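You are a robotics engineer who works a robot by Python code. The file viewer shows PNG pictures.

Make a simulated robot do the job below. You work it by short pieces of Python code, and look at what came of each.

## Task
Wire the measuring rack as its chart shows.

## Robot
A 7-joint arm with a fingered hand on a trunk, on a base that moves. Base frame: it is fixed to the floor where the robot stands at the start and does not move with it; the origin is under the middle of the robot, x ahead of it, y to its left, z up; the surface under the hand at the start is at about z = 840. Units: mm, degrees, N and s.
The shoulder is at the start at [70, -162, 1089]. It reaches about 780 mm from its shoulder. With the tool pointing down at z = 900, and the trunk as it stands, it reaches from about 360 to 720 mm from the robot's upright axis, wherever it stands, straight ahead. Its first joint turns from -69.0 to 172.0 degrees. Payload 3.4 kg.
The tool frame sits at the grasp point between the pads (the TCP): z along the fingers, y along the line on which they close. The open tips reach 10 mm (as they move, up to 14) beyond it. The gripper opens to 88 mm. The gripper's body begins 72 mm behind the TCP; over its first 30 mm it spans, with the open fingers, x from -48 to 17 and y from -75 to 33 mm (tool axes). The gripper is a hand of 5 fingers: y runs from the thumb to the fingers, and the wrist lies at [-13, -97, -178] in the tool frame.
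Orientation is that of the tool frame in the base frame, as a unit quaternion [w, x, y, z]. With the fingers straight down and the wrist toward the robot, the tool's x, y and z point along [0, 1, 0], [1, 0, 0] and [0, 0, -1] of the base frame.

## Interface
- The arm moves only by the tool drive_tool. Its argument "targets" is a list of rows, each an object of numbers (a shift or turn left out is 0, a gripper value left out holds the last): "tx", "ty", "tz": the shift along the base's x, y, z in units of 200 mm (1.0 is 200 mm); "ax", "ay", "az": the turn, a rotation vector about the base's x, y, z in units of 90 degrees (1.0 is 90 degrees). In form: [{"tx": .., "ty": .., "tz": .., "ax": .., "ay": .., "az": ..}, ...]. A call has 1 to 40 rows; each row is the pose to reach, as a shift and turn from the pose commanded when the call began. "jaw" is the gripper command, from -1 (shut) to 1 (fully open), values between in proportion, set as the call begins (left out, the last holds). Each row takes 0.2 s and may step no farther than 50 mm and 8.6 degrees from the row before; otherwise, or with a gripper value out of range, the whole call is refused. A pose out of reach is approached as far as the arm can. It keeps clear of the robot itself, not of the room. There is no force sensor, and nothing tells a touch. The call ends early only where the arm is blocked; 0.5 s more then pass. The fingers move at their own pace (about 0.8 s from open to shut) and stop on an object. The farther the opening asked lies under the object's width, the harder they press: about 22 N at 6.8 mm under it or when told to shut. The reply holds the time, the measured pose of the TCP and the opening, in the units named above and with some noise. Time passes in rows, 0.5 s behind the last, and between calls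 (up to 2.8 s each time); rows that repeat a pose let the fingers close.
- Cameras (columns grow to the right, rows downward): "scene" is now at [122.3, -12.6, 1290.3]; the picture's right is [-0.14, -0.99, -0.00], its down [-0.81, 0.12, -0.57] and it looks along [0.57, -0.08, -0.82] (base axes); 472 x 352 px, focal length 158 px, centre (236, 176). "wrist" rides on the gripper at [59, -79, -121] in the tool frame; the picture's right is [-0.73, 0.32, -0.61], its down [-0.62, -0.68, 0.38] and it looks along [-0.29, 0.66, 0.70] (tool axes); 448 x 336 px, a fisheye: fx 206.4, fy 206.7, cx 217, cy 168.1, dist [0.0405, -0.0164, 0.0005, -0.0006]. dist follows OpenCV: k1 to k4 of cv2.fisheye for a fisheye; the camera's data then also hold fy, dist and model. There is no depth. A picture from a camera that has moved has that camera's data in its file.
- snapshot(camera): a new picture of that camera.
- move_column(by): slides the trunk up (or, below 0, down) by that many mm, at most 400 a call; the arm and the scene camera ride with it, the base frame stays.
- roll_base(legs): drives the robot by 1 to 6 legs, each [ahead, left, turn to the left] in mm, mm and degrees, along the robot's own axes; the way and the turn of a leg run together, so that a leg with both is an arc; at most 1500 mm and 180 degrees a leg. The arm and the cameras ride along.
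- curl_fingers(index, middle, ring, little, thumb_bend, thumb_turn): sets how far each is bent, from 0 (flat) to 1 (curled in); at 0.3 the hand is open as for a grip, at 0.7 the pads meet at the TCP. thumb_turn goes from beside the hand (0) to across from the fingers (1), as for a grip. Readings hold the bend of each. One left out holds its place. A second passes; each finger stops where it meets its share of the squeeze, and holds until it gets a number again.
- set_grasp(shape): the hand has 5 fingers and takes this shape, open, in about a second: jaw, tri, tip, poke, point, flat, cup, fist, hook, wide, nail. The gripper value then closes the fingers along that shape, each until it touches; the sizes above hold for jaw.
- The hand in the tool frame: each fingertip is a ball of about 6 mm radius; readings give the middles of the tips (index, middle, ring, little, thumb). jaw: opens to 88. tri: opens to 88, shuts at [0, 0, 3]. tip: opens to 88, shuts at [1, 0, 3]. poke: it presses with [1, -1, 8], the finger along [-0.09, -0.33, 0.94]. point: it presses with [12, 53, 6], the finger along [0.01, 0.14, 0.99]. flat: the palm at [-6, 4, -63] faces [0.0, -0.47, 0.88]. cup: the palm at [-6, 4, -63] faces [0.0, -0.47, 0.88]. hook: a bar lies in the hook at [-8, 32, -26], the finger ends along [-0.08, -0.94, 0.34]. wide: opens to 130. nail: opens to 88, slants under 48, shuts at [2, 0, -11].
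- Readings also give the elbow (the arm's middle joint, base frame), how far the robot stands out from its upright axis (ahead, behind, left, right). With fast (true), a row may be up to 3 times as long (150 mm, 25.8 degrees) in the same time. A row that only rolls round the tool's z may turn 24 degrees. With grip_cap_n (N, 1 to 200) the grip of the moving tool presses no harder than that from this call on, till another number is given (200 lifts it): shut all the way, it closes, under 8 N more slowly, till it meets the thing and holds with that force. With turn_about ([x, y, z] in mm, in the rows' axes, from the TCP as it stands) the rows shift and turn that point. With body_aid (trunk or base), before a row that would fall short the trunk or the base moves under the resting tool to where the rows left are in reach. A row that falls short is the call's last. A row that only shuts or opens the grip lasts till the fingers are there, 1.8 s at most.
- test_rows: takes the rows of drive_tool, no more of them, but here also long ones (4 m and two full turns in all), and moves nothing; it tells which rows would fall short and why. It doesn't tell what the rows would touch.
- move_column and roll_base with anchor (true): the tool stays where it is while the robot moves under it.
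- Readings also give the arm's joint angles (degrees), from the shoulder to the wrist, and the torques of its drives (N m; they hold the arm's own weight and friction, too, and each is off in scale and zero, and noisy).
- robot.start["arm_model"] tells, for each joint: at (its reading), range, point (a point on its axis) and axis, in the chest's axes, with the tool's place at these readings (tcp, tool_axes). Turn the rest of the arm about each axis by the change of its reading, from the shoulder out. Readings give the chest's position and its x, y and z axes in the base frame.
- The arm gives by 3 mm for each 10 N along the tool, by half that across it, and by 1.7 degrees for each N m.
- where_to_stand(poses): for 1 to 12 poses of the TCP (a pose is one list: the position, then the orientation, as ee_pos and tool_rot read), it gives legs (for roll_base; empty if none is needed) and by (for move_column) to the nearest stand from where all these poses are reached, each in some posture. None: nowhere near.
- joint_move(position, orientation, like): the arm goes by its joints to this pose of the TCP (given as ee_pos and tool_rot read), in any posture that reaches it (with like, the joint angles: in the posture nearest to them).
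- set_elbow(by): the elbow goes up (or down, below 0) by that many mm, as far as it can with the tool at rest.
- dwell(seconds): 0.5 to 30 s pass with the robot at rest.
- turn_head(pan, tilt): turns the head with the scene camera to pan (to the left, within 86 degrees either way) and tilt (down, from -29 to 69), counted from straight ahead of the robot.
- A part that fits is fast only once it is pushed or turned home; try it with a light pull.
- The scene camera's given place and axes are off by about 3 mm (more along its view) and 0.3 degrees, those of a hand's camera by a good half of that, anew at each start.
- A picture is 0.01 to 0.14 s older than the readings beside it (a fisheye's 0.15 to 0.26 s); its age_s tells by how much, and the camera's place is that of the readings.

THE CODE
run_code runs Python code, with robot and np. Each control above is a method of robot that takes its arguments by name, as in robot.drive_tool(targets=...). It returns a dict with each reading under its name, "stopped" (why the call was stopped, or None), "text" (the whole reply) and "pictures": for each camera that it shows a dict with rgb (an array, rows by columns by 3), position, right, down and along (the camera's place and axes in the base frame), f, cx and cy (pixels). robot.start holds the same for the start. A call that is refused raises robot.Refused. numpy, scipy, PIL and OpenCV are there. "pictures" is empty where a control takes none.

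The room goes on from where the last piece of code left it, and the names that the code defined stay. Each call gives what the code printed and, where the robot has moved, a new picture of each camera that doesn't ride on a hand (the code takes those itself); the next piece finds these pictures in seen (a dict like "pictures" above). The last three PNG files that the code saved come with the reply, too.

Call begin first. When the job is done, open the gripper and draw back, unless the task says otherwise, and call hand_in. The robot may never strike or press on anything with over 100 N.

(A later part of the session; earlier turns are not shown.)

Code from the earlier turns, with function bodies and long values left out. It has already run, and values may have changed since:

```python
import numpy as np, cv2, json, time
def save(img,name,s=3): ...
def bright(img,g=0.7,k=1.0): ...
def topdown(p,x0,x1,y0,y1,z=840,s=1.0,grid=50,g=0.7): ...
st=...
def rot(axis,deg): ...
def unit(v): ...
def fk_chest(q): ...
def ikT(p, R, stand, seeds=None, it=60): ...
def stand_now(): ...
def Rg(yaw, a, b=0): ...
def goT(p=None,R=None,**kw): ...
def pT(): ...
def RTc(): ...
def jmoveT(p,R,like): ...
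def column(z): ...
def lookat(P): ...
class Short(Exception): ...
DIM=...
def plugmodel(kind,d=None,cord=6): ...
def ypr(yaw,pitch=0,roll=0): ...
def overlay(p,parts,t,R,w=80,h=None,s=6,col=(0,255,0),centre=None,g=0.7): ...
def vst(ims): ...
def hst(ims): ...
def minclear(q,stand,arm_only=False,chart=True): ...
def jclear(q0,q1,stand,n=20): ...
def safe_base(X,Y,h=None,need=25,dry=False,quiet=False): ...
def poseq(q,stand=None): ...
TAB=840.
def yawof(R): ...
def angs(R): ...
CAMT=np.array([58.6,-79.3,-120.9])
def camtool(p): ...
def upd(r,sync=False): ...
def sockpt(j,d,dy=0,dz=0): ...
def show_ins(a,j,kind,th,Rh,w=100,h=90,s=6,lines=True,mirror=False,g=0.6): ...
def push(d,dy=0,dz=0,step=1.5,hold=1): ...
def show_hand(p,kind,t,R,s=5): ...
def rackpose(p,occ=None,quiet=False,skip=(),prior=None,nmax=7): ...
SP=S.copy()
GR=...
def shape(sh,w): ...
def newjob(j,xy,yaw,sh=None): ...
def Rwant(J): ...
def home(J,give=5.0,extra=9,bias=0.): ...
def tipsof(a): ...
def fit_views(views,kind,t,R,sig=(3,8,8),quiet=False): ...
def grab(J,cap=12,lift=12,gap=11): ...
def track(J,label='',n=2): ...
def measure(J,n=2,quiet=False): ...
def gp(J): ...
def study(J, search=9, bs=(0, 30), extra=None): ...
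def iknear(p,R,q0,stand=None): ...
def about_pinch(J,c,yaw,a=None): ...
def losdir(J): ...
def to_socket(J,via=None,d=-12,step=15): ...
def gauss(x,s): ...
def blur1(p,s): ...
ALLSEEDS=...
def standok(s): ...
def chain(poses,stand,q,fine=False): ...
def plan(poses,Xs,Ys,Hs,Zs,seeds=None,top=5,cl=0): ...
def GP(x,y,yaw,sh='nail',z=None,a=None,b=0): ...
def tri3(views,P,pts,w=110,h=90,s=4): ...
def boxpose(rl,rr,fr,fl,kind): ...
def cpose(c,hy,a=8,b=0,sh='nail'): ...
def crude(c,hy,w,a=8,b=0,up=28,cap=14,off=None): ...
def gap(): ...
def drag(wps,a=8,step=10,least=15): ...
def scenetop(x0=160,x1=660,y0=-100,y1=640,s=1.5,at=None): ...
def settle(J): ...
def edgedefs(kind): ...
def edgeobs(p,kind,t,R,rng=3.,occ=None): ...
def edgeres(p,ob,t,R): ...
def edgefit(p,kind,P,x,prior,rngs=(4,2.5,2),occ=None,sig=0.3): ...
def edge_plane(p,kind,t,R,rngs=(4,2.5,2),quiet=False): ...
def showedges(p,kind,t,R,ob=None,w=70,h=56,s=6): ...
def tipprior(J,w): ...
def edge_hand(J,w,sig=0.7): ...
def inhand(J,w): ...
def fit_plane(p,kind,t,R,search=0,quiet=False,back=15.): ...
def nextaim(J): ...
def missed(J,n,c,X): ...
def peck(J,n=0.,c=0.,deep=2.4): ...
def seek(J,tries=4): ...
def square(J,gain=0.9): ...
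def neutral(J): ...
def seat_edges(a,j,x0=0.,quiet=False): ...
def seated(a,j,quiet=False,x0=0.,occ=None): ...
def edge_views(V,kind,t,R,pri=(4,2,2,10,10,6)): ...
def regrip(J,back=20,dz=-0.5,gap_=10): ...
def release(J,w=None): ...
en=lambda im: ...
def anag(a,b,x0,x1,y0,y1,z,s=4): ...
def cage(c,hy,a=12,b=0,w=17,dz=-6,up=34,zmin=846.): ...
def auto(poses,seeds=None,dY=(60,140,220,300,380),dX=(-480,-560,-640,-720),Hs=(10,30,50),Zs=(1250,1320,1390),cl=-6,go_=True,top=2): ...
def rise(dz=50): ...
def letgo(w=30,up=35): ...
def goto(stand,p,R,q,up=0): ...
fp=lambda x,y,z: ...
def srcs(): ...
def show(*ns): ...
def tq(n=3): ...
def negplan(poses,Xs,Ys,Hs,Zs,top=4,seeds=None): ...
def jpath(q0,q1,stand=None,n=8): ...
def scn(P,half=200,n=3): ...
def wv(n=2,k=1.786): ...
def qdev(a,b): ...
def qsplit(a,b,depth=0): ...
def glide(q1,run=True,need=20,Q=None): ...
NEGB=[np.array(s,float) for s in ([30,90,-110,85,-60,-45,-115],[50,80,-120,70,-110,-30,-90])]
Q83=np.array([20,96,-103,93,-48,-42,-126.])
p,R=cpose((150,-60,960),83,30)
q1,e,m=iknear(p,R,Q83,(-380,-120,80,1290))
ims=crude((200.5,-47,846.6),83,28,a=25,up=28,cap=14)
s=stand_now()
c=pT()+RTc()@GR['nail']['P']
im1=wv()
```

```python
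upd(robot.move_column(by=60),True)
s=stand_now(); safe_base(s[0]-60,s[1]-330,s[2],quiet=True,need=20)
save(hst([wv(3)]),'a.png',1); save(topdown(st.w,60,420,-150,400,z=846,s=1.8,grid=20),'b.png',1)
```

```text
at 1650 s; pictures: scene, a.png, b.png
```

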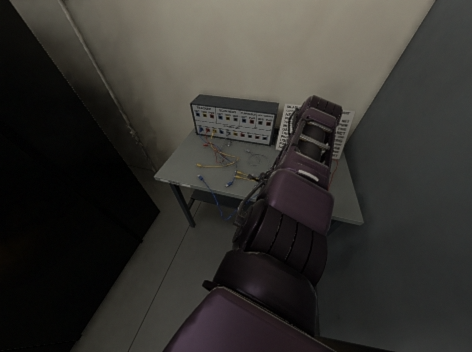

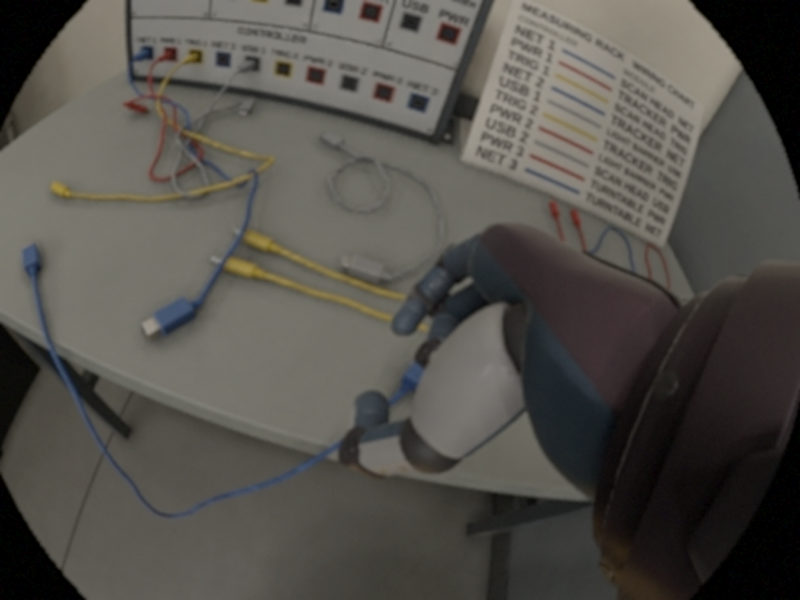

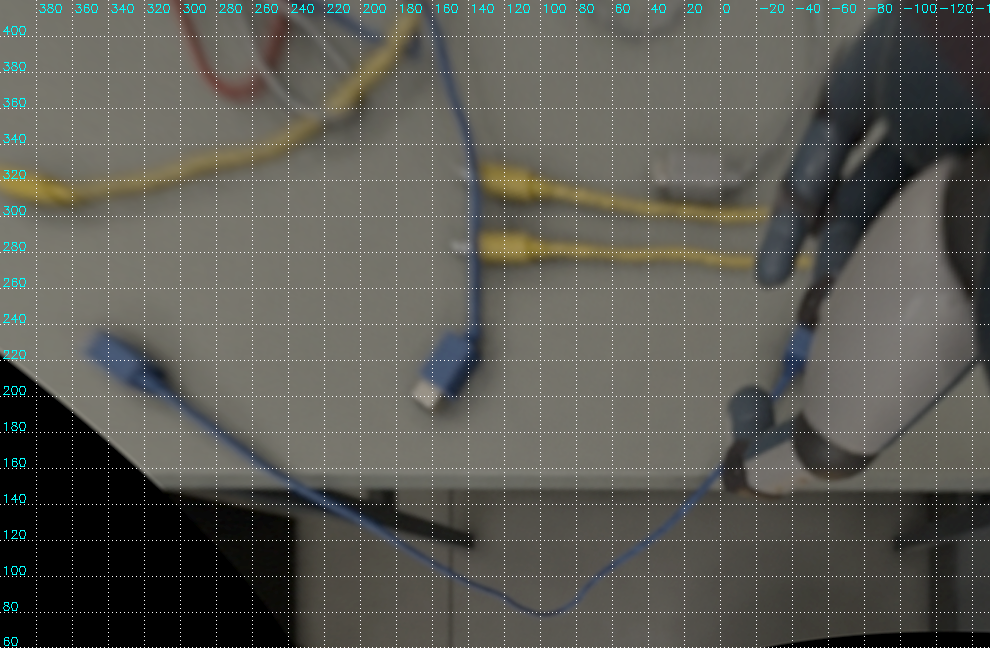

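```python
open('lib50.py','w').write('''
def pickposes(x,y,yaw,z=846.,a=34):
    c=np.array([x,y,z]); Y=ypr(yaw); g=c+Y@[-20,0,0]
    return [(c+Y@np.array([-44,-8,30]),Rg(yaw,a-4,30)),(c+Y@np.array([-44,-8,22]),Rg(yaw,a,0)),cpose(g,yaw,a),cpose(g+[0,0,90],yaw,a)]
def search(poses,seeds,rel=None,dX=(-480,-560,-640,-720),dY=(60,180,300,420),Hs=(10,30,50),Zs=(1200,1290,1380),top=4,q1min=10):
    p0,R0=poses[0]; first=(np.r_[p0[:2],max(p0[2],950)],R0); poses=[first]+list(poses); c=np.mean([p for p,R in poses],0)
    Xs=sorted({int(min(c[0]+d,0)) for d in dX}); Ys=sorted({int(np.clip(c[1]+d,-280,705)) for d in dY})
    r=plan(poses,Xs,Ys,Hs,Zs,seeds,top=0,cl=-6)
    r.sort(key=lambda a:-(min(a[0],25)+0.02*min(a[1],60)-0.3*max(q1min-min(q[0] for q in a[3]),0)))
    for a in r[:top]: print(a[0],a[1],a[2],a[3][1].astype(int),a[3][-1].astype(int))
    st.first=first
    return r
def gostand(a,first=None):
    goto(a[2],*(first or st.first),a[3][0])
''')
exec(open('lib50.py').read())
r=search(pickposes(252,-58,-33),[ALLSEEDS[0]],dX=(-380,-470,-560),dY=(380,500,620),Hs=(-10,10,30))
```

```text
18.0 42 (-158, 574, 10, 1200) [ 39 102 -90  80 -98  26 -36] [  31   99  -70   89 -137   62  -14]
16.7 42 (-248, 454, 30, 1200) [  39  112 -102   94 -118   25    3] [  21  108  -75   96 -127   63    6]
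13.6 42 (-248, 574, -10, 1200) [  69   62  -90   55 -108   51  -47] [  83   51 -111   56 -131   67  -30]
13.5 42 (-158, 454, 30, 1200) [  59  126 -120  106 -135   28    7] [  27  117  -92  113 -139   60   21]
at 1650 s; pictures: none, as the robot has not moved
```

```python
gostand(r[0]); shape('nail',30)
goT(np.array([215,-45,895.]),Rg(-33,30),step=20,hold=2,quiet=True)
im=wv(3); save(hst([im,topdown(st.w,160,360,-160,40,z=848,s=3,grid=20)]),'a.png',1)
```

```text
stand [-160.  579.   12. 1202.] tcp [231. -21. 953.] q [ 42. 112. -82.  87. -94.  36. -43.]
at 1668 s; pictures: scene, a.png
```

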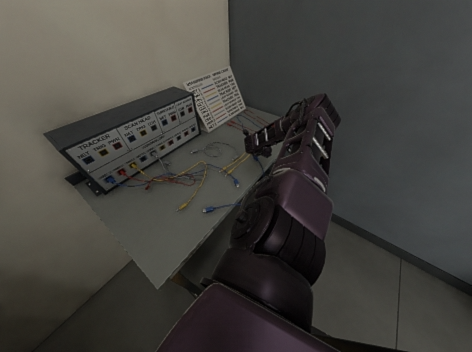

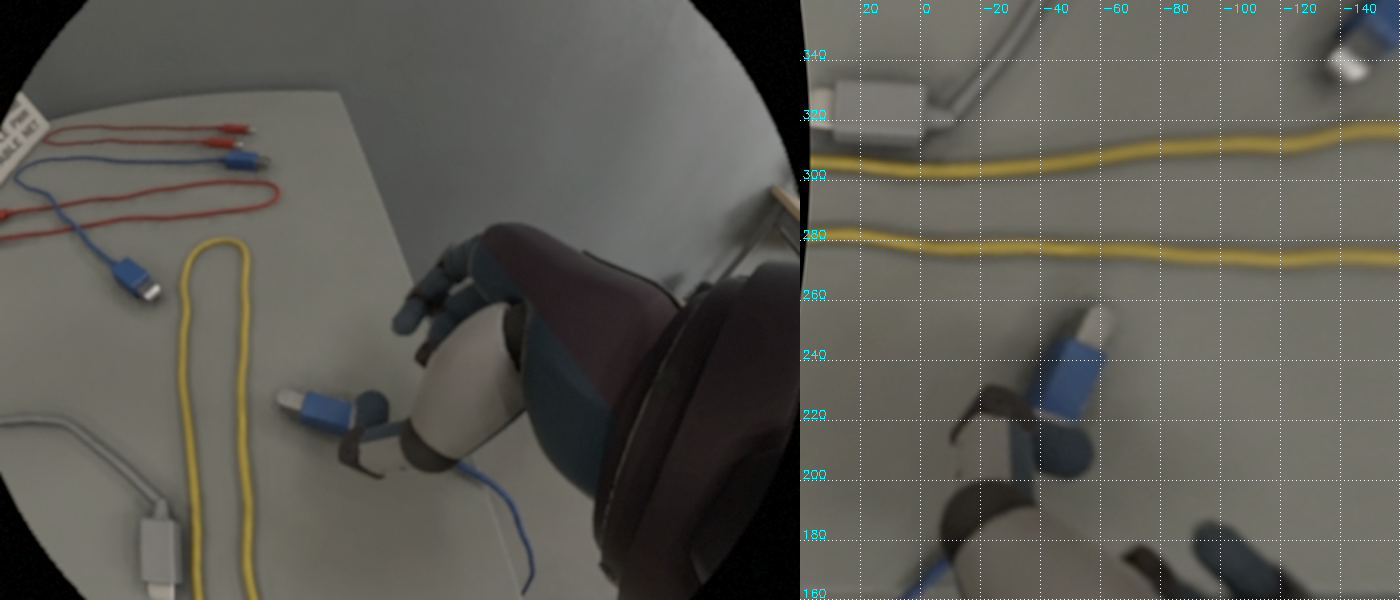

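```python
J=newjob(3,(245,-54),-25,'nail'); J.hy=None
im=study(J,8); print(J.t,angs(J.R),J.off); save(im,'a.png',1)
```

```text
views [244.9 -49.6 852. ] [-26.3   1.4 -15.2] pinch z 851.5
[244.89 -49.56 852.01] [-26.31   1.36 -15.24] [ 0.42 -0.77 -1.79]
at 1673 s; pictures: scene, a.png
```

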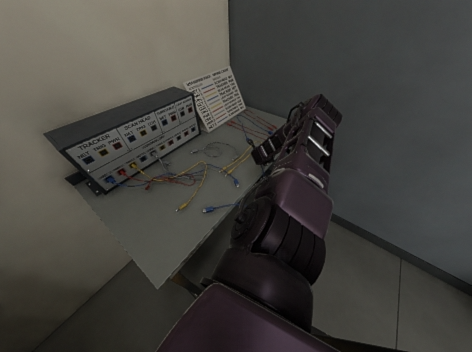

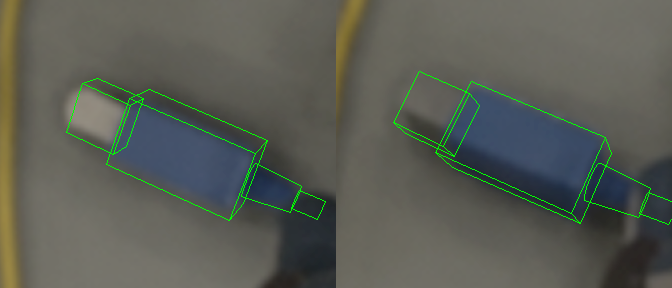

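```python
show('fit_views','ypr','angs')
ims=[]
for roll in (90,50,-50):
    R0=ypr(-26)@rot([1,0,0],roll); t,R=fit_views(J.V,'net',np.array([246,-53,848.5]),R0)
    ims.append(hst([overlay(a,plugmodel('net'),t,R,84,72,4) for a in J.V]))
save(vst(ims),'a.png',1)
```

```text
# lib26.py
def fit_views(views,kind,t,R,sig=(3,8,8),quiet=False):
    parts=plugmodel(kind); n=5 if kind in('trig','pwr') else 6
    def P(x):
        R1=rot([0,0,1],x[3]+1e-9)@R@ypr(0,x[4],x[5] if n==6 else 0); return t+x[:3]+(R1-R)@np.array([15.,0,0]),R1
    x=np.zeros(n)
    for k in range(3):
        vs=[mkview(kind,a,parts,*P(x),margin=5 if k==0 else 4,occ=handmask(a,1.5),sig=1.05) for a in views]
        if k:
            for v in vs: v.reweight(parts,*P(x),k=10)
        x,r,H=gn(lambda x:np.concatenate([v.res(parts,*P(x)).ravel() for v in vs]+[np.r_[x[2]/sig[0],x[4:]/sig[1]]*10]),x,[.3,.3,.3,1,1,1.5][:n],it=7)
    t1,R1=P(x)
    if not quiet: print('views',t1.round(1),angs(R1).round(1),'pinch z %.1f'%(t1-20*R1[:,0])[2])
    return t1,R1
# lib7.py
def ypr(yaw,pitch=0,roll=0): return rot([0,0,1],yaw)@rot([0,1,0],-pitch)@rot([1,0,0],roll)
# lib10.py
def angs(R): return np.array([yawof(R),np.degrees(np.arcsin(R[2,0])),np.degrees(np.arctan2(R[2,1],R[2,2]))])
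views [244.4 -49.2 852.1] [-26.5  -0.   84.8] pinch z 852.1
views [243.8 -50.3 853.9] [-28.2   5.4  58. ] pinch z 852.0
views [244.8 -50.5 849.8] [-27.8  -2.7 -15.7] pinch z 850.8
at 1673 s; pictures: a.png
```

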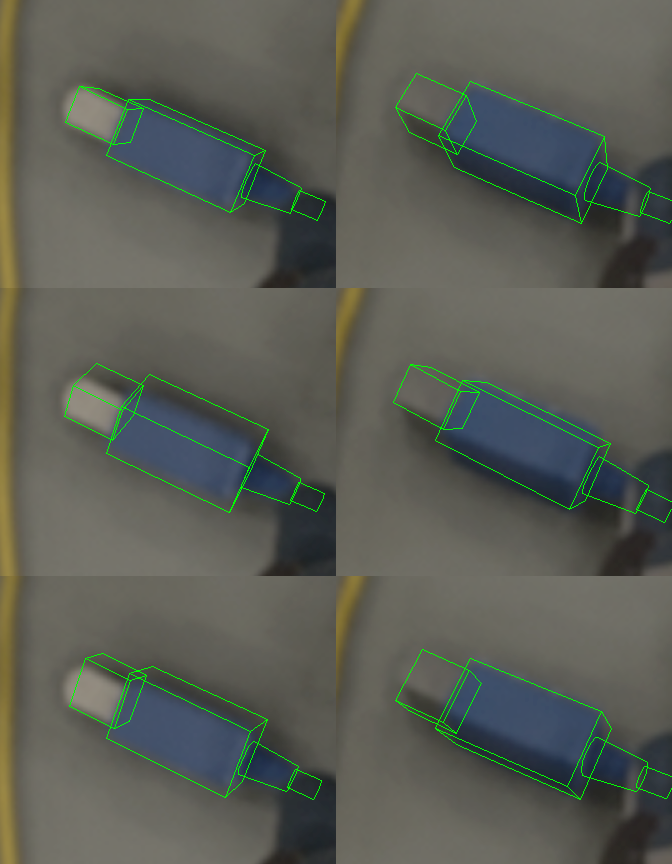

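```python
WB=[((218,330,846),40),((260,370,900),45),((440,510,880),50),((440,510,846),50)]
r=search([cpose(c,hy,20) for c,hy in WB],[ALLSEEDS[0],NEGB[0]],dX=(-560,-650,-740),dY=(-140,-20,100,220),Hs=(40,60,80),top=6)
```

```text
9.5 57 (-331, 268, 80, 1200) [  17  102  -84  120 -149   67   14] [  45   65  -64   31 -131   51  -67]
5.3 57 (-331, 388, 60, 1200) [  25   98  -85  122 -159   69    0] [  54   61  -75   49 -138   54  -63]
3.8 57 (-331, 628, 60, 1200) [  95  143 -132   99 -158   36  -60] [  54   86 -107   56 -121   22  -60]
10.7 57 (-241, 508, 80, 1380) [ -16   64  -99   84   -7  -60 -115] [  18   64 -117   44   20  -19 -151]
1.3 57 (-331, 508, 40, 1200) [  37   93  -88  116 -163   62  -20] [  64   50  -87   48 -136   48  -70]
5.7 57 (-241, 628, 60, 1380) [ -13   68  -99   74  -21  -53 -122] [  32   60 -125   41    5  -17 -152]
at 1673 s; pictures: none, as the robot has not moved
```

```python
r=search([cpose((218,330,846),45,20),cpose((218,330,900),45,20)],[ALLSEEDS[0],NEGB[0]],dX=(-560,-640,-720),dY=(-260,-140,-20,100),Hs=(50,70,90),top=6)
gostand(r[0]); p,R=cpose((200,300,885),45,25); goT(p,R,step=20,hold=2,quiet=True)
im=wv(3); save(hst([im,topdown(st.w,140,340,230,430,z=848,s=3,grid=20)]),'a.png',1)
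```

```text
30.4 58 (-498, 188, 90, 1200) [  30   97  -95   73 -123   38  -22] [  27  105  -88   81 -120   42  -27]
24.5 58 (-418, 188, 90, 1200) [  28  102  -93   97 -138   50   -2] [  24  111  -86  104 -133   51   -7]
23.6 58 (-498, 308, 70, 1200) [  37   92  -87   81 -137   46  -30] [  35  100  -79   88 -133   50  -36]
23.6 58 (-498, 308, 70, 1290) [  33   77  -94   63 -140   37  -21] [  34   87  -89   75 -139   43  -26]
22.6 58 (-418, 188, 90, 1290) [  24   86  -98   81 -141   45    6] [  22   96  -91   91 -140   48    3]
22.6 58 (-418, 188, 90, 1380) [  18   67  -98   55 -137   36    6] [  18   79  -94   72 -141   42    7]
stand [-496.  190.   89. 1201.] tcp [226. 319. 950.] q [  34.  114.  -85.   87. -116.   48.  -36.]
at 1687 s; pictures: scene, a.png
```

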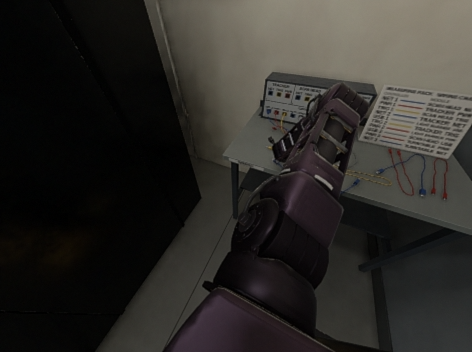

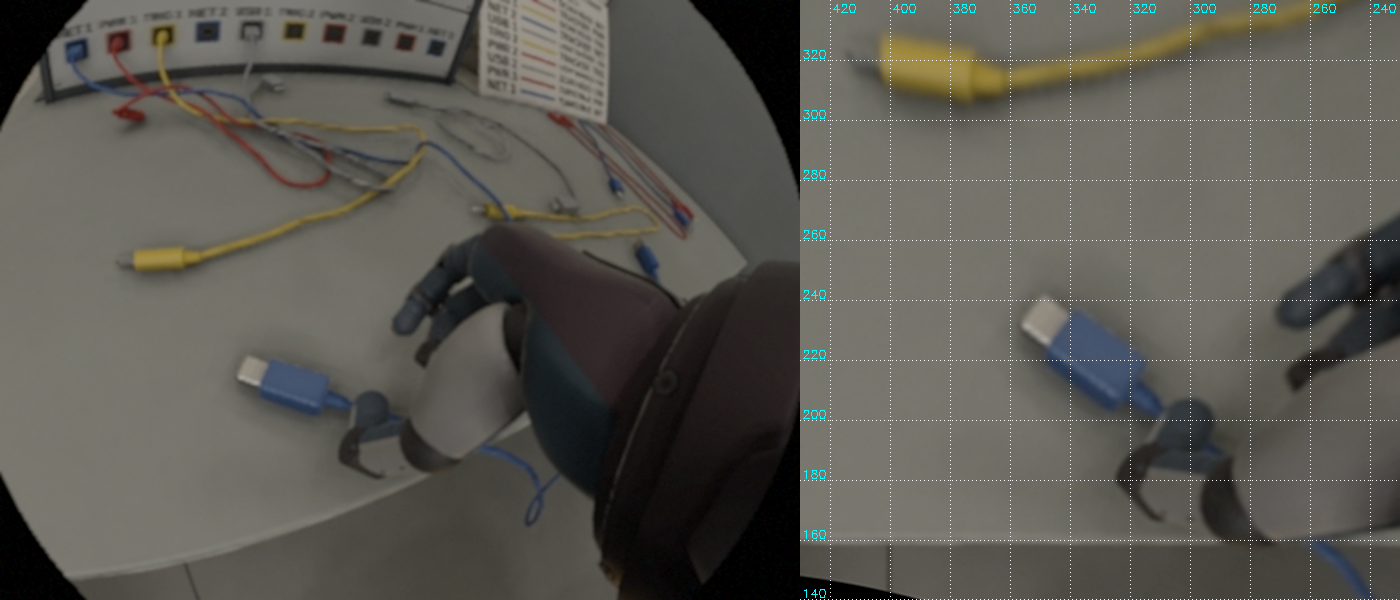

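```python
for hy in (-65,-85):
    print(hy); r2=search([cpose((240,-20,846),hy,30),cpose((240,-20,900),hy,30)],[ALLSEEDS[0],np.array([40,90,-90,80,-80,60,20.])],dX=(-250,-330,-420),dY=(330,450,570),Hs=(-30,-5,20),top=3)
```

```text
-65
12.1 47 (-91, 545, 20, 1290) [  17   79  -81   67 -116   62   15] [  17   89  -79   79 -115   65   16]
10.8 47 (-91, 545, 20, 1290) [  22   79  -88   67 -115   61   16] [  22   89  -84   79 -115   65   17]
16.1 47 (-91, 545, 20, 1200) [  -6   96  -57   86 -112   65   17] [ -10  107  -57   93 -105   61   17]
-85
1.9 47 (-93, 426, 20, 1380) [  35   56 -107   50  -92   66   28] [  43   68 -108   69  -97   71   35]
1.4 47 (-93, 426, 20, 1380) [  35   56 -106   50  -93   66   28] [  42   68 -107   69  -98   71   35]
1.3 47 (-13, 306, -5, 1380) [  56   31 -129   74  -99   76   58] [  66   36 -134   89  -97   78   63]
at 1687 s; pictures: none, as the robot has not moved
```

```python
J=newjob(3,(229,343),52,'nail'); J.hy=None
im=study(J,8); settle(J); print(J.t,angs(J.R),J.off); J.back=19
ims=grab(J,cap=12,lift=12); save(vst([im,hst(ims)]),'a.png',1)
```

```text
views [229.  341.3 842.6] [52.  -3.1 -4.8] pinch z 843.7
[229.   341.29 842.59] [51.99 -3.13 -4.83] [-2.66  1.64 -0.79]
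off [-1.8  0.8 -0.6] shut ix [7.6, 9.1, -9.0] th [2.0, -15.0, -10.8] d 24.8 w 8.7
fit net [232.1 341.  842.6] [58.  -3.1 -4.8] rms 4.7
pinch in plug [-17.9   2.    3.6] in-hand a 35.9
lift trk [-0.1 -0.2 -1.1] dp [-0.2  1.   1.5  1.   0.2] rms 5 ix [7.6, 9.1, -9.0] th [2.0, -15.0, -10.8] d 24.8 w 8.7
at 1698 s; pictures: scene, a.png
```

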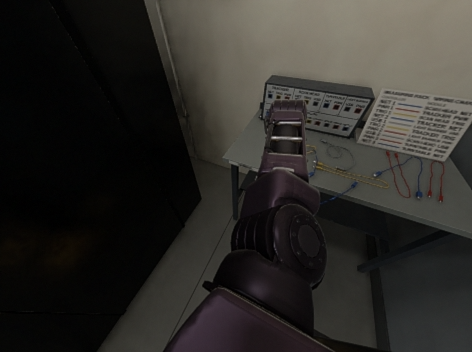

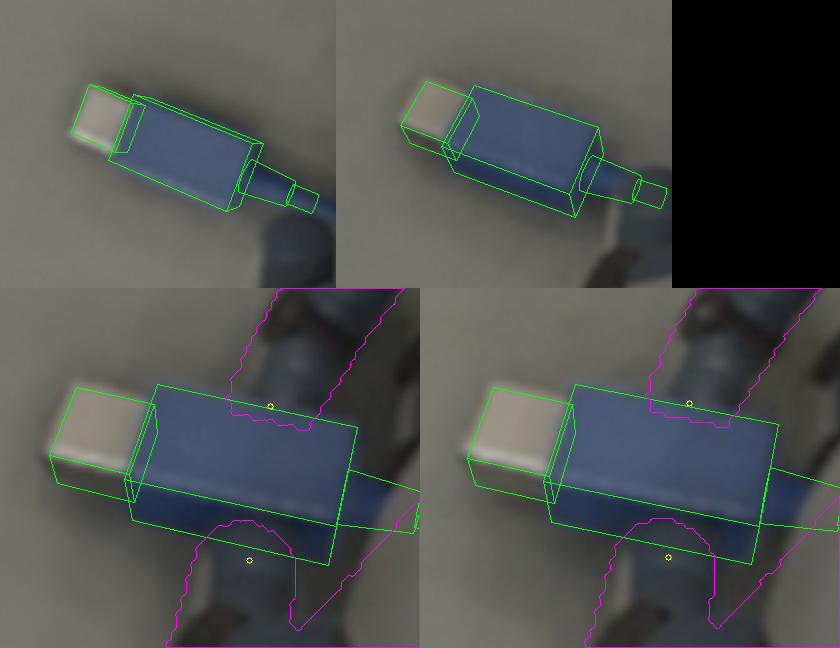

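```python
show('inhand','fit_plane','look')
open('lib51.py','w').write('''
def settle(J):
    # a plug that is within reading error of the table (or under it) lies on it
    pit=angs(J.R)[1]; h=DIM[J.kind][2]/2; low=min(J.t[2],(J.t-30*J.R[:,0])[2])-h
    if low-TAB<2.2:
        if abs(pit)<4 and abs(angs(J.R)[2])<8: R=ypr(yawof(J.R)); z=TAB+h
        else: R=J.R; z=J.t[2]+TAB-low
        v=unit(J.a['position']-J.t); t=J.t+v*(z-J.t[2])/v[2]; J.t,J.R=fit_plane(J.a,J.kind,t,R)
def reinit(J,z=None,R=None):
    w=J.w0; a=rackpose(w,quiet=True,prior=J.off); z=z or TAB+DIM[J.kind][2]/2; v=unit(a['position']-J.tg)
    t,R=fit_plane(a,J.kind,J.tg+v*(z-J.tg[2])/v[2],ypr(yawof(J.Rgr)) if R is None else R,search=0); tt,Rt=camtool(a)
    J.th0,J.Rh0=Rt.T@(t-tt),Rt.T@R; J.th,J.Rh=J.th0,J.Rh0; c=J.Rh0.T@(tipsof(w).mean(0)-J.th0); J.back=-c[0]; J.c0=c; J.x2=None; J.tg=t; J.Rgr=R
    print('pinch in plug',c.round(1),'in-hand a %.1f'%np.degrees(np.arctan2(J.Rh0[2,0],J.Rh0[0,0]))); return show_hand(w,J.kind,J.th0,J.Rh0)
''')
exec(open('lib51.py').read())
ims=[reinit(J),track(J)]; save(hst(ims),'a.png',1)
```

```text
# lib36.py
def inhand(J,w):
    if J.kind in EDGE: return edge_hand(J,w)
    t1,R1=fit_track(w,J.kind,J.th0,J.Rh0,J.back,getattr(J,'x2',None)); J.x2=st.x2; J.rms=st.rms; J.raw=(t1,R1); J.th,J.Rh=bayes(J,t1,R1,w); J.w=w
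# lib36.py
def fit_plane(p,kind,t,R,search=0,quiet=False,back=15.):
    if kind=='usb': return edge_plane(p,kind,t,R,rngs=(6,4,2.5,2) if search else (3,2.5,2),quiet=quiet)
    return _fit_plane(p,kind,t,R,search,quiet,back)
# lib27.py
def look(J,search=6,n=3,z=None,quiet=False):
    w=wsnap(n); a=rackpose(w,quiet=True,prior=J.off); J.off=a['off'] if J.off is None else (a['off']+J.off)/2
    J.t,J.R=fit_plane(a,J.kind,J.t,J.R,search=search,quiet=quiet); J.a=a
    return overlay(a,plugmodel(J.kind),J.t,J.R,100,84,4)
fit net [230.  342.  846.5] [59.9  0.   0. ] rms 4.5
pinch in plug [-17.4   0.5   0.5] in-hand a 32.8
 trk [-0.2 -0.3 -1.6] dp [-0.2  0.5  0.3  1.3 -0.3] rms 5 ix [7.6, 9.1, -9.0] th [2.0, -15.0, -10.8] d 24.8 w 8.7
at 1698 s; pictures: a.png
```

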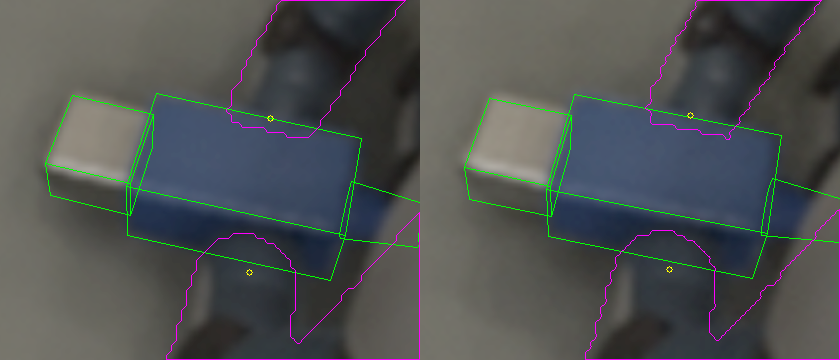

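```python
open('lib52.py','w').write('''
def ipose(J,d):
    R=Rwant(J); return sockpt(J.j,d)-R@(J.th+J.Rh@[DIM[J.kind][3],0,0]),R
def istand(J,top=3,Zs=None,Hs=(35,45,55),Xs=(-180,-110,-40),dY=(190,250,310)):
    up=J.j>=10; p,R=ipose(J,-90); poses=[(np.r_[p[:2],max(p[2],950)],R),ipose(J,-14),ipose(J,DIM[J.kind][3]+6)]
    r=plan(poses,Xs,sorted({int(min(SP[J.j,1]+d,705)) for d in dY}),Hs,Zs or ((1310,1370,1430) if up else (1200,1250,1300)),[ALLSEEDS[0]],top=0,cl=-12)
    r.sort(key=lambda a:-(min(a[0],28)+0.02*min(a[1],60)))
    for a in r[:top]: print(a[0],a[1],a[2],a[3][0].astype(int),a[3][-1].astype(int))
    J.first=poses[0]; return r
def handat(q,stand): return poseq(q,np.array(stand,float))[0]
''')
exec(open('lib52.py').read())
goT(pT()+[0,0,100],step=12,hold=1,quiet=True,free=False); im=track(J,'up')
r=istand(J); print(st.q.round(), handat(st.q,r[0][2]).round()); save(hst([wv(),im]),'a.png',1)
```

```text
up trk [-0.2 -0.2 -0.7] dp [-0.2  0.5  0.4  0.8  0.2] rms 6 ix [7.6, 9.1, -9.0] th [2.0, -15.0, -10.8] d 24.8 w 8.6
Traceback (most recent call last):
  File "code287", line 14, in <module>
    r=istand(J); print(st.q.round(), handat(st.q,r[0][2]).round()); save(hst([wv(),im]),'a.png',1)
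                                                 ~^^^
IndexError: list index out of range
at 1700 s; pictures: scene
```

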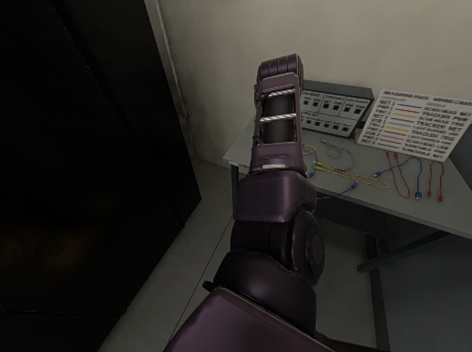

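```python
for d in (-90,-14,18):
    p,R=ipose(J,d); q,e,m=ikT(p,R,(-100,600,45,1240),[ALLSEEDS[0]])[:3]; print(d,p.round(),yawof(R),q.round(),e,m,minclear(q,(-100,600,45,1240),True),(p+R@CAMT).round())
show('minclear','clear','spheres')
```

```text
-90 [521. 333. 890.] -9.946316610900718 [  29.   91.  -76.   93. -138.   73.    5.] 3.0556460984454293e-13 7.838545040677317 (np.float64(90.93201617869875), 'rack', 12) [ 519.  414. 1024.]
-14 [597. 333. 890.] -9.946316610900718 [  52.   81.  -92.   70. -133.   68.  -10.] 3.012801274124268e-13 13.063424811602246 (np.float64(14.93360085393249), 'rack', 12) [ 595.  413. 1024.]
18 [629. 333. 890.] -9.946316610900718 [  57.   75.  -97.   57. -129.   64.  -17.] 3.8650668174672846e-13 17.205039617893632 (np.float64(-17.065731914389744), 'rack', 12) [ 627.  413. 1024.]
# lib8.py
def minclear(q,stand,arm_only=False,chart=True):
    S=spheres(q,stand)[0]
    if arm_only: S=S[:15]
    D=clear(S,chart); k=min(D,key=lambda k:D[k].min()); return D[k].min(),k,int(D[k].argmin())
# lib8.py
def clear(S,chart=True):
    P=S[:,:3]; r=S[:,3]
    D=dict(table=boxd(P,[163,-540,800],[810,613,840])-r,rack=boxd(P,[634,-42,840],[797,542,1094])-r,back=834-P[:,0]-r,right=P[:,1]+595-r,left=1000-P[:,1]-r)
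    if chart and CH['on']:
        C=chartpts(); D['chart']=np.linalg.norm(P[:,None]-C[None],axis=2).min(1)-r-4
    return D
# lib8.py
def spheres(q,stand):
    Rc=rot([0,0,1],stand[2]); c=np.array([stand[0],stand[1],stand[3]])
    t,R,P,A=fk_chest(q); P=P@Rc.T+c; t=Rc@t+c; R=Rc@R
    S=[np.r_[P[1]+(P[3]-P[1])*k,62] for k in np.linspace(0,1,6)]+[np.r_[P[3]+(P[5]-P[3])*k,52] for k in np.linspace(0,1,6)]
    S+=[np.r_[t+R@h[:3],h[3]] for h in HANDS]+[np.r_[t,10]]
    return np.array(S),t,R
at 1700 s; pictures: none, as the robot has not moved
```

```python
s_=open('lib52.py').read().replace('cl=-12','cl=-30'); open('lib52.py','w').write(s_); exec(s_)
r=istand(J); print(SP[3],st.q.round(), handat(st.q,r[0][2]).round())
safe_base(*r[0][2][:3],quiet=True,need=25); print(stand_now(),pT()); im=track(J,'carry')
save(hst([wv(),im]),'a.png',1); save(topdown(st.w,300,660,150,520,z=846,s=2,grid=20),'b.png',1)
```

```text
24.5 -17 (-110, 645, 55, 1200) [  30  115  -87   98 -125   57    1] [  25   91  -75   54 -116   52  -23]
20.9 -17 (-110, 645, 55, 1250) [  29  108  -91   93 -129   54    7] [  28   82  -83   43 -114   47  -23]
15.4 -17 (-110, 585, 55, 1250) [  28  105  -82   99 -129   66    9] [  30   81  -76   53 -124   58  -17]
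[639.29 335.61 900.95] [ -37.  119.  -66.   92.   -0.  -25. -112.] [560. 353. 930.]
[-105.12  643.61   54.57 1221.6 ] [563.72 345.36 948.3 ]
carry trk [-0.9 -0.5 11. ] dp [-0.8  0.7  0.4 -9.4  0.3] rms 5 ix [1.3, 9.1, -8.7] th [2.9, -14.9, -10.9] d 24.2 w 7.5
at 1706 s; pictures: scene, a.png, b.png
```

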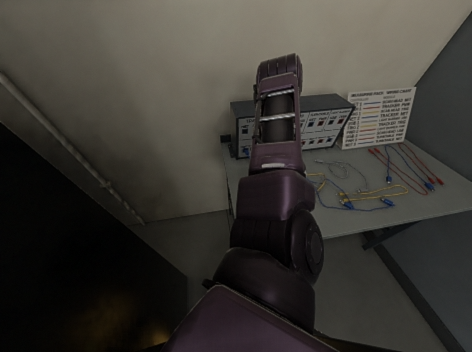

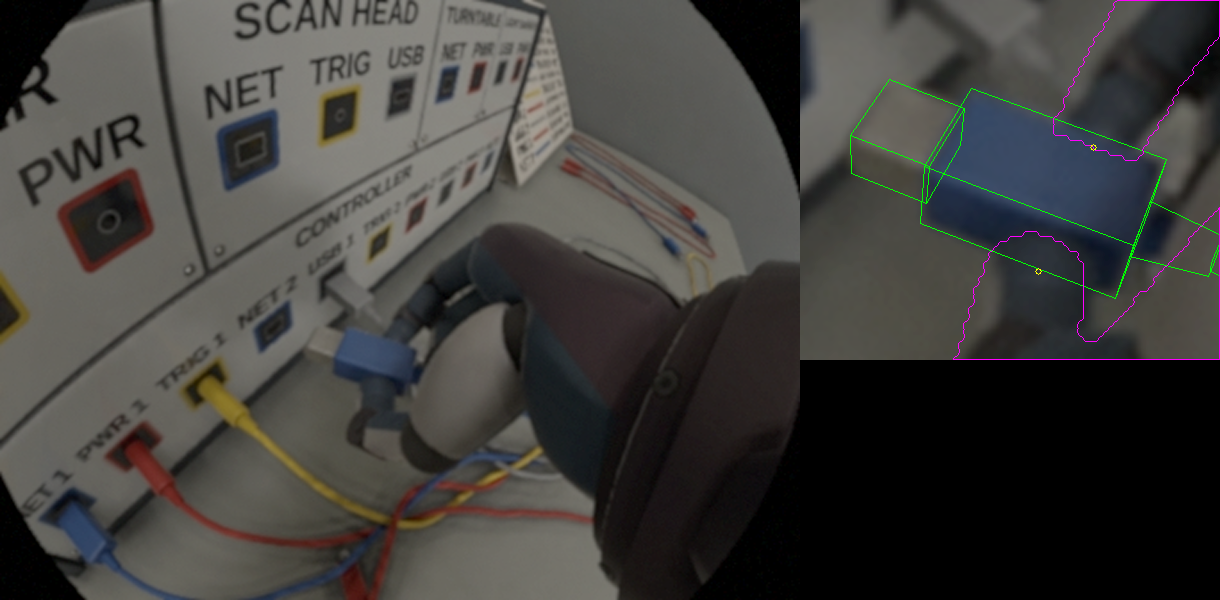

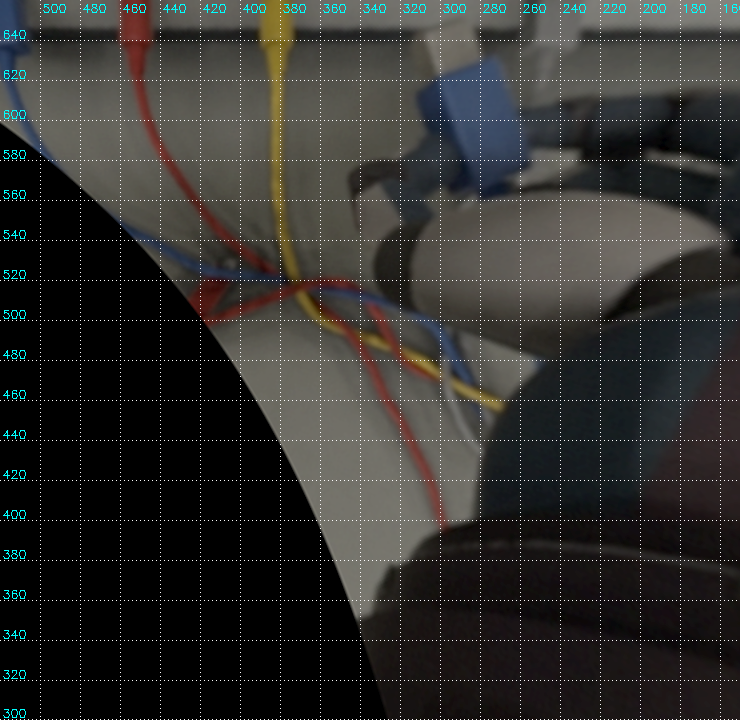

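```python
open('lib53.py','w').write('''
def reposture(J,r0,back=110,z=975):
    p,R=ipose(J,-back); p[2]=max(p[2],z); q1,e,m=iknear(p,R,r0[3][0])
    if e>1.5: raise Short('no ik')
    glide(q1); print('posture',st.q.round(),pT().round())
''')
exec(open('lib53.py').read())
goT(pT()+[-60,0,25],step=12,hold=1,quiet=True)
column(1210); r=istand(J,Xs=(-105,),dY=(308,),Hs=(55,),Zs=(1210,))
reposture(J,r[0]); track(J,'posture')
to_socket(J,d=-14); im=show_ins(J.a,J.j,J.kind,J.th,J.Rh) if False else show_hand(J.w,J.kind,J.th,J.Rh)
print(st.q.round()); save(hst([wv(),im]),'a.png',1)
```

```text
t 1709.1 posT [502.2 343.7 962.1] err [0. 0. 0.] rerr [0. 0. 0.] q [ -28  124  -77  108   -7  -34 -108] elb [ 331  512 1343] w 7.3 chz 1213.0
24.7 -3 (-105, 643, 55, 1210) [  29  115  -91  101 -139   56    4] [  22   92  -79   61 -127   47  -17]
Traceback (most recent call last):
  File "code290", line 10, in <module>
    reposture(J,r[0]); track(J,'posture')
    ~~~~~~~~~^^^^^^^^
Refused: it found no way there; nothing moved
at 1709 s; pictures: scene
```

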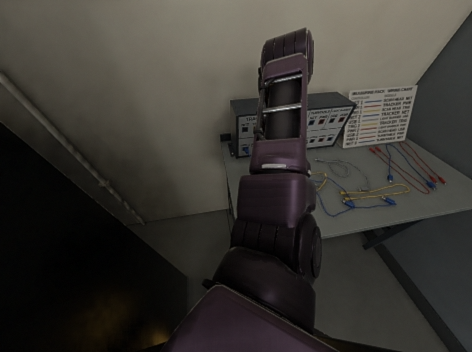

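```python
print(st.q.round(),fk_chest(st.q)[2][3].round())
res=robot.set_elbow(by=-50); upd(res,True); print(res['text'][:200]); print(st.q.round(),fk_chest(st.q)[2][3].round(),pT())
```

```text
[ -28.  124.  -77.  108.   -7.  -34. -108.] [ 145. -431.  132.]
t: 1710.4
ee_pos: [554.1, 252.5, 961.6]
tool_rot: [-0.017, 0.958, 0.057, 0.281]
grip_width: 7.3
shape: nail
bend: [0.74, 1.0, 1.0, 1.0, 0.5, 1.0]
fingertips: [[3.0, 8.5, -9.2], [-6.7, -2.2, -48.5], [-
[-58. 130. -70. 109. -24. -40. -72.] [ 227. -412.   88.] [502.44 344.01 961.6 ]
at 1710 s; pictures: scene
```

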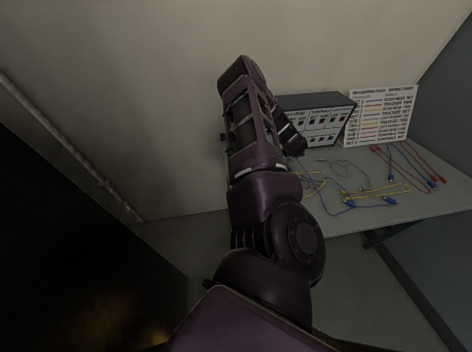

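```python
upd(robot.set_elbow(by=60),True); print(st.q.round())
upd(robot.turn_head(pan=30,tilt=10))
p,R=ipose(J,-110); p[2]=975; q1,e,m=iknear(p,R,r[0][3][0]); Q=glide(q1,run=False)
try: glide(q1); print('ok',st.q.round(),pT())
except Exception as e: print(repr(e),st.q.round())
```

```text
[ -10.  123.  -83.  109.    3.  -34. -129.]
[  5. 126. -89.  95. -72.   8. -58.] [501. 335. 978.] z [ 0.3  0.3 -0.9] dev [45. -0.] 109 rack low 964.0
[  29.  120.  -89.  108. -139.   58.    4.] [502. 332. 975.] z [ 0.5 -0.1 -0.8] dev [51. 29.] 96 table low 946.0
Refused('it found no way there; nothing moved') [  4. 126. -89.  95. -70.   8. -60.]
at 1717 s; pictures: scene
```

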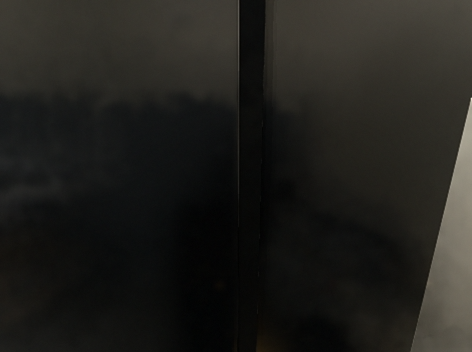

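```python
for u in (0.25,0.5,0.75,1.0):
    if u==0.25: qa=st.q.copy()
    q=qa+(q1-qa)*u; t,R=poseq(q)
    try: jmoveT(t,R,q); print('ok',u,st.q.round(),pT().round())
    except Exception as e: print(u,repr(e),q.round(),t.round())
```

```text
t 1717.7 posT [469.3 332.7 955.7] err [-0.1 -1.1 -0.8] rerr [ 0.3 -0.2  0. ] q [  9 125 -89  99 -87  19 -44] elb [ 265  430 1364] w 7.3 chz 1210.1
ok 0.25 [  9. 125. -89.  99. -87.  19. -44.] [469. 334. 957.]
t 1718.7 posT [457.9 327.7 948.6] err [0.  0.2 0.7] rerr [ 0.2  0.2 -0.1] q [  15  124  -89  102 -104   32  -28] elb [ 265  418 1354] w 7.2 chz 1211.3
ok 0.5 [  15.  124.  -89.  102. -104.   32.  -28.] [458. 328. 948.]
t 1719.6 posT [470.7 324.4 955.2] err [-0.1  0.6  0.8] rerr [-0.2  0.1  0.1] q [  20  123  -88  105 -121   44  -12] elb [ 258  406 1347] w 7.4 chz 1208.4
ok 0.75 [  20.  123.  -88.  105. -121.   44.  -12.] [471. 324. 954.]
t 1720.6 posT [503.1 332.3 974.7] err [ 0.2 -0.1  0.4] rerr [-0.   0.1  0.2] q [  27  120  -88  108 -139   57    4] elb [ 256  395 1328] w 7.4 chz 1211.3
ok 1.0 [  27.  120.  -88.  108. -139.   57.    4.] [503. 332. 974.]
at 1721 s; pictures: scene
```

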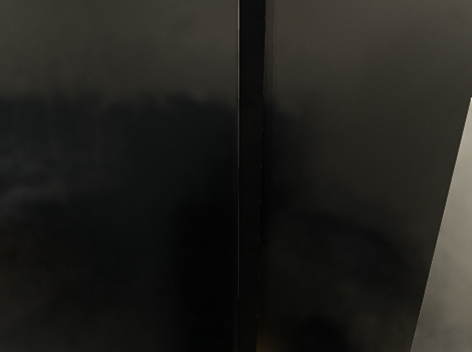

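```python
open('lib54.py','w').write('''
def _leg(b,depth=0):
    import io,contextlib
    t,R=poseq(b); a=st.q.copy()
    try:
        with contextlib.redirect_stdout(io.StringIO()): r=jmoveT(t,R,b)
        if r['stopped']: raise Short('stopped %s'%r['stopped'])
    except robot.Refused:
        if depth>=3: raise
        _leg((a+b)/2,depth+1); _leg(b,depth+1)
def glide(q1,run=True,need=20):
    s=stand_now(); Q=[st.q.copy()]+qsplit(st.q.copy(),np.array(q1,float))
    for a,b in zip(Q,Q[1:]):
        c=jclear(a,b,s,8); t,R=poseq(b,s)
        if not run: print(b.round(),t.round(),'z',R[:,2].round(1),'dev',np.round(qdev(a,b)),round(c[0][0]),c[0][1],'low',c[1][2])
        if c[0][0]<need: raise Short('clearance %s'%(c,))
    if run:
        for b in Q[1:]:
            _leg(b)
            if np.abs(st.q-b).max()>25: print('posture differs',st.q.round(),b.round())
    return Q
def insview(J,k=1.3):
    return hst([cv2.resize(bright(J.w['rgb']),None,fx=k,fy=k,interpolation=cv2.INTER_CUBIC),show_hand(J.w,J.kind,J.th,J.Rh)])
''')
exec(open('lib54.py').read())
lookat((560,300,900)); track(J,'posture')
to_socket(J,d=-14); print(st.q.round(),'cam',J.a['position'].round()); save(insview(J,1.6),'a.png',1)
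```

```text
posture trk [-2.1 -1.3 -0.3] dp [-2.   1.5  0.3  0.2 -0. ] rms 6 ix [3.5, 8.3, -9.9] th [-1.5, -15.1, -11.6] d 24.0 w 7.4
  tip [-15.2   0.1  -0.8] ang [ 1. -1. -1.] trk [-2.2 -1.  -2. ] dp [-2.1  1.4  0.6  1.2 -1. ] off [-0.4 -0.6 -0.4] n 4
[  28.   96.  -83.   68. -121.   52.  -10.] cam [ 595.  412. 1023.]
at 1725 s; pictures: scene, a.png
```

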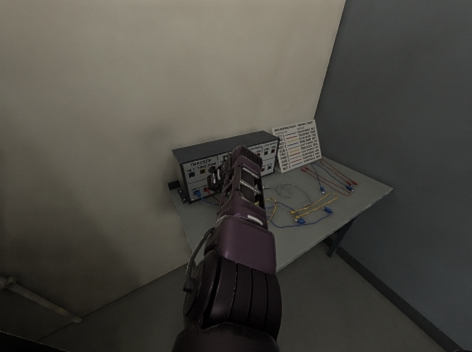

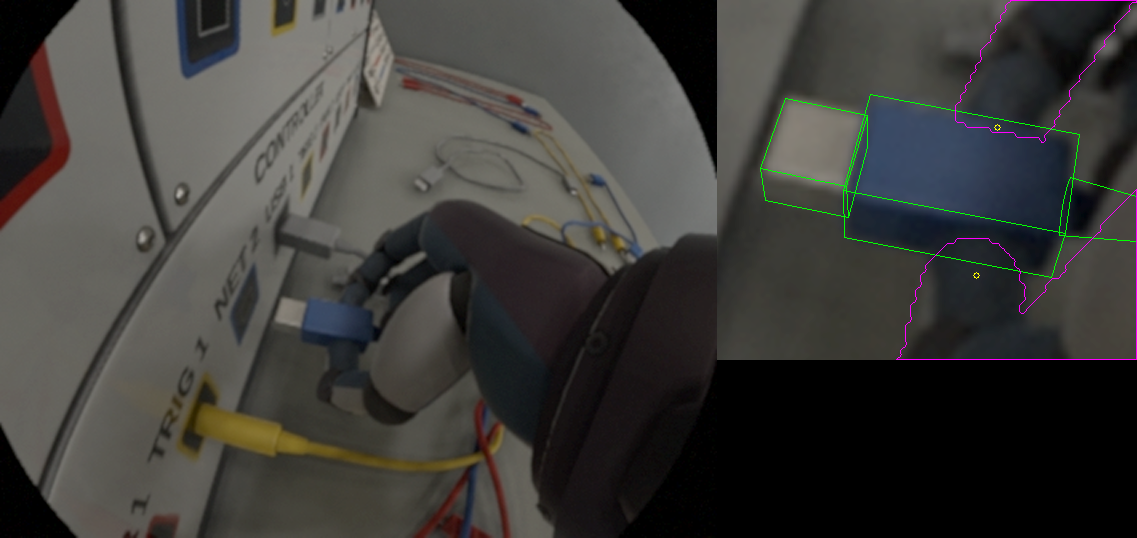

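```python
open('lib55.py','w').write('''
def servo(J,d,dy=0,dz=0,turn=False,step=3,hold=2):
    tt,Rt=camtool(J.a); tl=J.th+J.Rh@[DIM[J.kind][3],0,0]
    dR=Rwant(J)@Rt.T if turn else np.eye(3)
    tip_now=tt+Rt@tl; Rn=dR@RTc(); pn=pT()+RTc()@tl+(sockpt(J.j,d,dy,dz)-tip_now)-Rn@tl
    cam=pn+Rn@CAMT
    if cam[2]<1115 and cam[1]<565 and cam[0]+(4-d)>SP[J.j,0]-23: raise Short('camera too near the panel %s'%cam.round())
    goT(pn,Rn,step=step,astep=2.5,hold=hold,quiet=True,free=False)
def twist(J,yaw=0,pitch=0):
    # turn the hand about the pinch; the plug stays in the socket's mouth
    pl=J.th+J.Rh@[-J.back,0,0]; c=pT()+RTc()@pl; R=rot([0,0,1],yaw+1e-9)@rot(RTc()[:,1],pitch+1e-9)@RTc()
    goT(c-R@pl,R,step=2,astep=1.5,hold=1,quiet=True,free=False); measure(J,n=1); print('  cam',J.a['position'].round())
def camroom(J): return SP[J.j,0]-(J.a['position'][0]+DIM[J.kind][3]-J.rel[0])
''')
exec(open('lib55.py').read())
servo(J,-7,turn=True); measure(J); ok=seek(J,3); print(ok,'room',camroom(J)); save(insview(J,1.6),'a.png',1)
```

```text
tip [-6.1 -0.2  0.3] ang [ 0. -0. -0.] trk [-2.1 -0.9 -2.3] dp [-2.   1.3  0.7  1.4 -1.1] off [ 0.4 -0.7 -0.2] n 4
peck 0.3 0.0 IN steps 10 X [0.2, 0.3, 1.4, 1.9, 2.7] n,c 0.4 -0.4 ang [-2.  3.  3.] dp [-1.7  0.8  0.3 -1.1  2.1]
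True room 18.840086947846316
at 1733 s; pictures: scene, a.png
```

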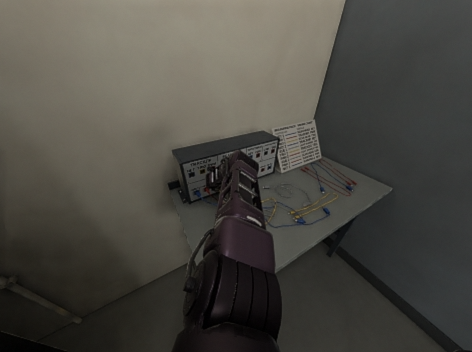

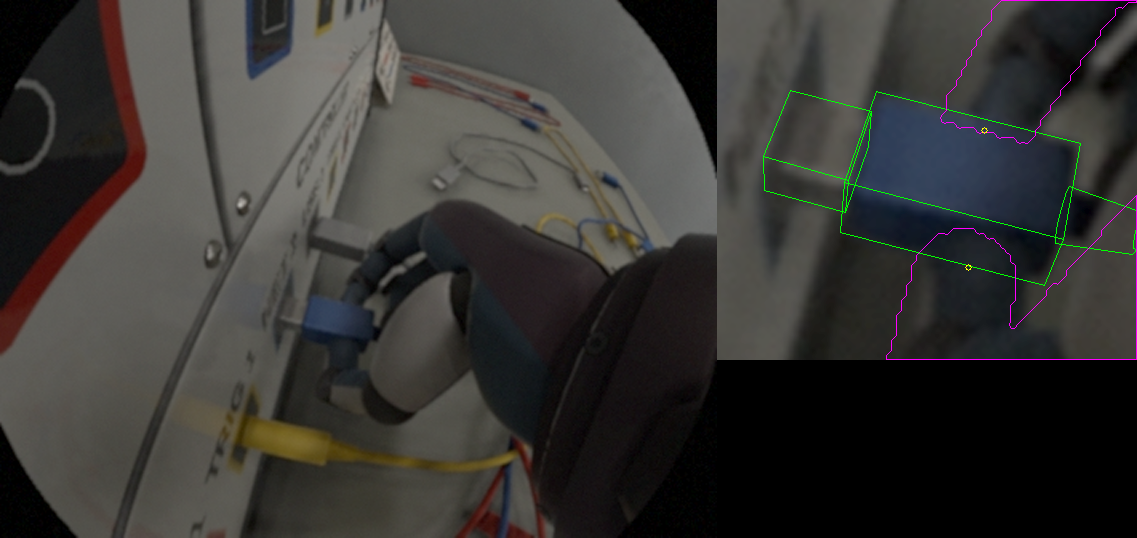

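```python
J.offn=neutral(J); push(2,step=1); measure(J,n=1); twist(J,6,1); square(J); print('room',camroom(J)); save(insview(J,1.6),'a.png',1)
```

```text
tip [ 3.8 -0.8 -0.4] ang [-1.  2.  2.] trk [-2.2 -0.8  1.3] dp [-2.   0.9  0.1 -0.3  1.4] off [-2.3 -1.6  0.4] n 2
  tip [3.4 1.2 0.9] ang [2. 5. 4.] trk [-2.1 -0.6  5.4] dp [-2.   0.8  0.4 -2.5  3.6] off [-1.  -1.   0.2] n 2
  cam [ 604.  411. 1023.]
pinch off axis [ 0.1 -1.6] move [-0.3  1.4]
  tip [4.6 0.8 1.5] ang [2. 5. 4.] trk [-2.1 -0.6  5.1] dp [-2.   0.8  0.4 -2.4  3.4] off [-1.2 -1.5 -0.5] n 3
room 27.943011010065447
at 1736 s; pictures: scene, a.png
```

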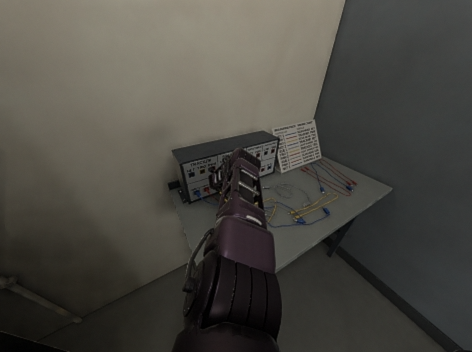

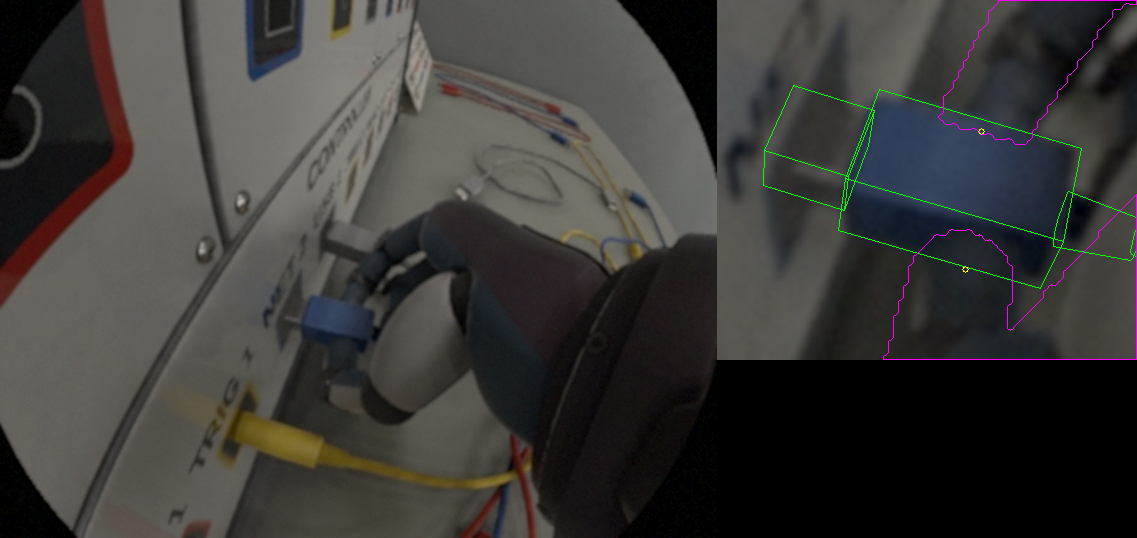

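```python
ims=home(J); save(hst(ims),'a.png',1)
```

```text
push handX 621.6 give 3.6 off [-3.9 -2.3  0.3] tq45 [-3.57, -1.84] camX 607 w 6.6
   push handX 623.0 give 4.3 off [-4.7 -2.2  0.4] tq45 [-3.68, -1.73] camX 608 w 6.6
   push handX 625.1 give 4.2 off [-4.4 -2.1  0.5] tq45 [-4.42, -2.04] camX 611 w 6.6
   push handX 626.1 give 5.2 off [-5.4 -2.1  0.6] tq45 [-4.86, -2.08] camX 612 w 6.9
   push handX 627.3 give 5.9 off [-5.9 -2.   0.9] tq45 [-4.72, -2.67] camX 613 w 7.0
advanced 9.1 of 8.2
at 1741 s; pictures: scene, a.png
```

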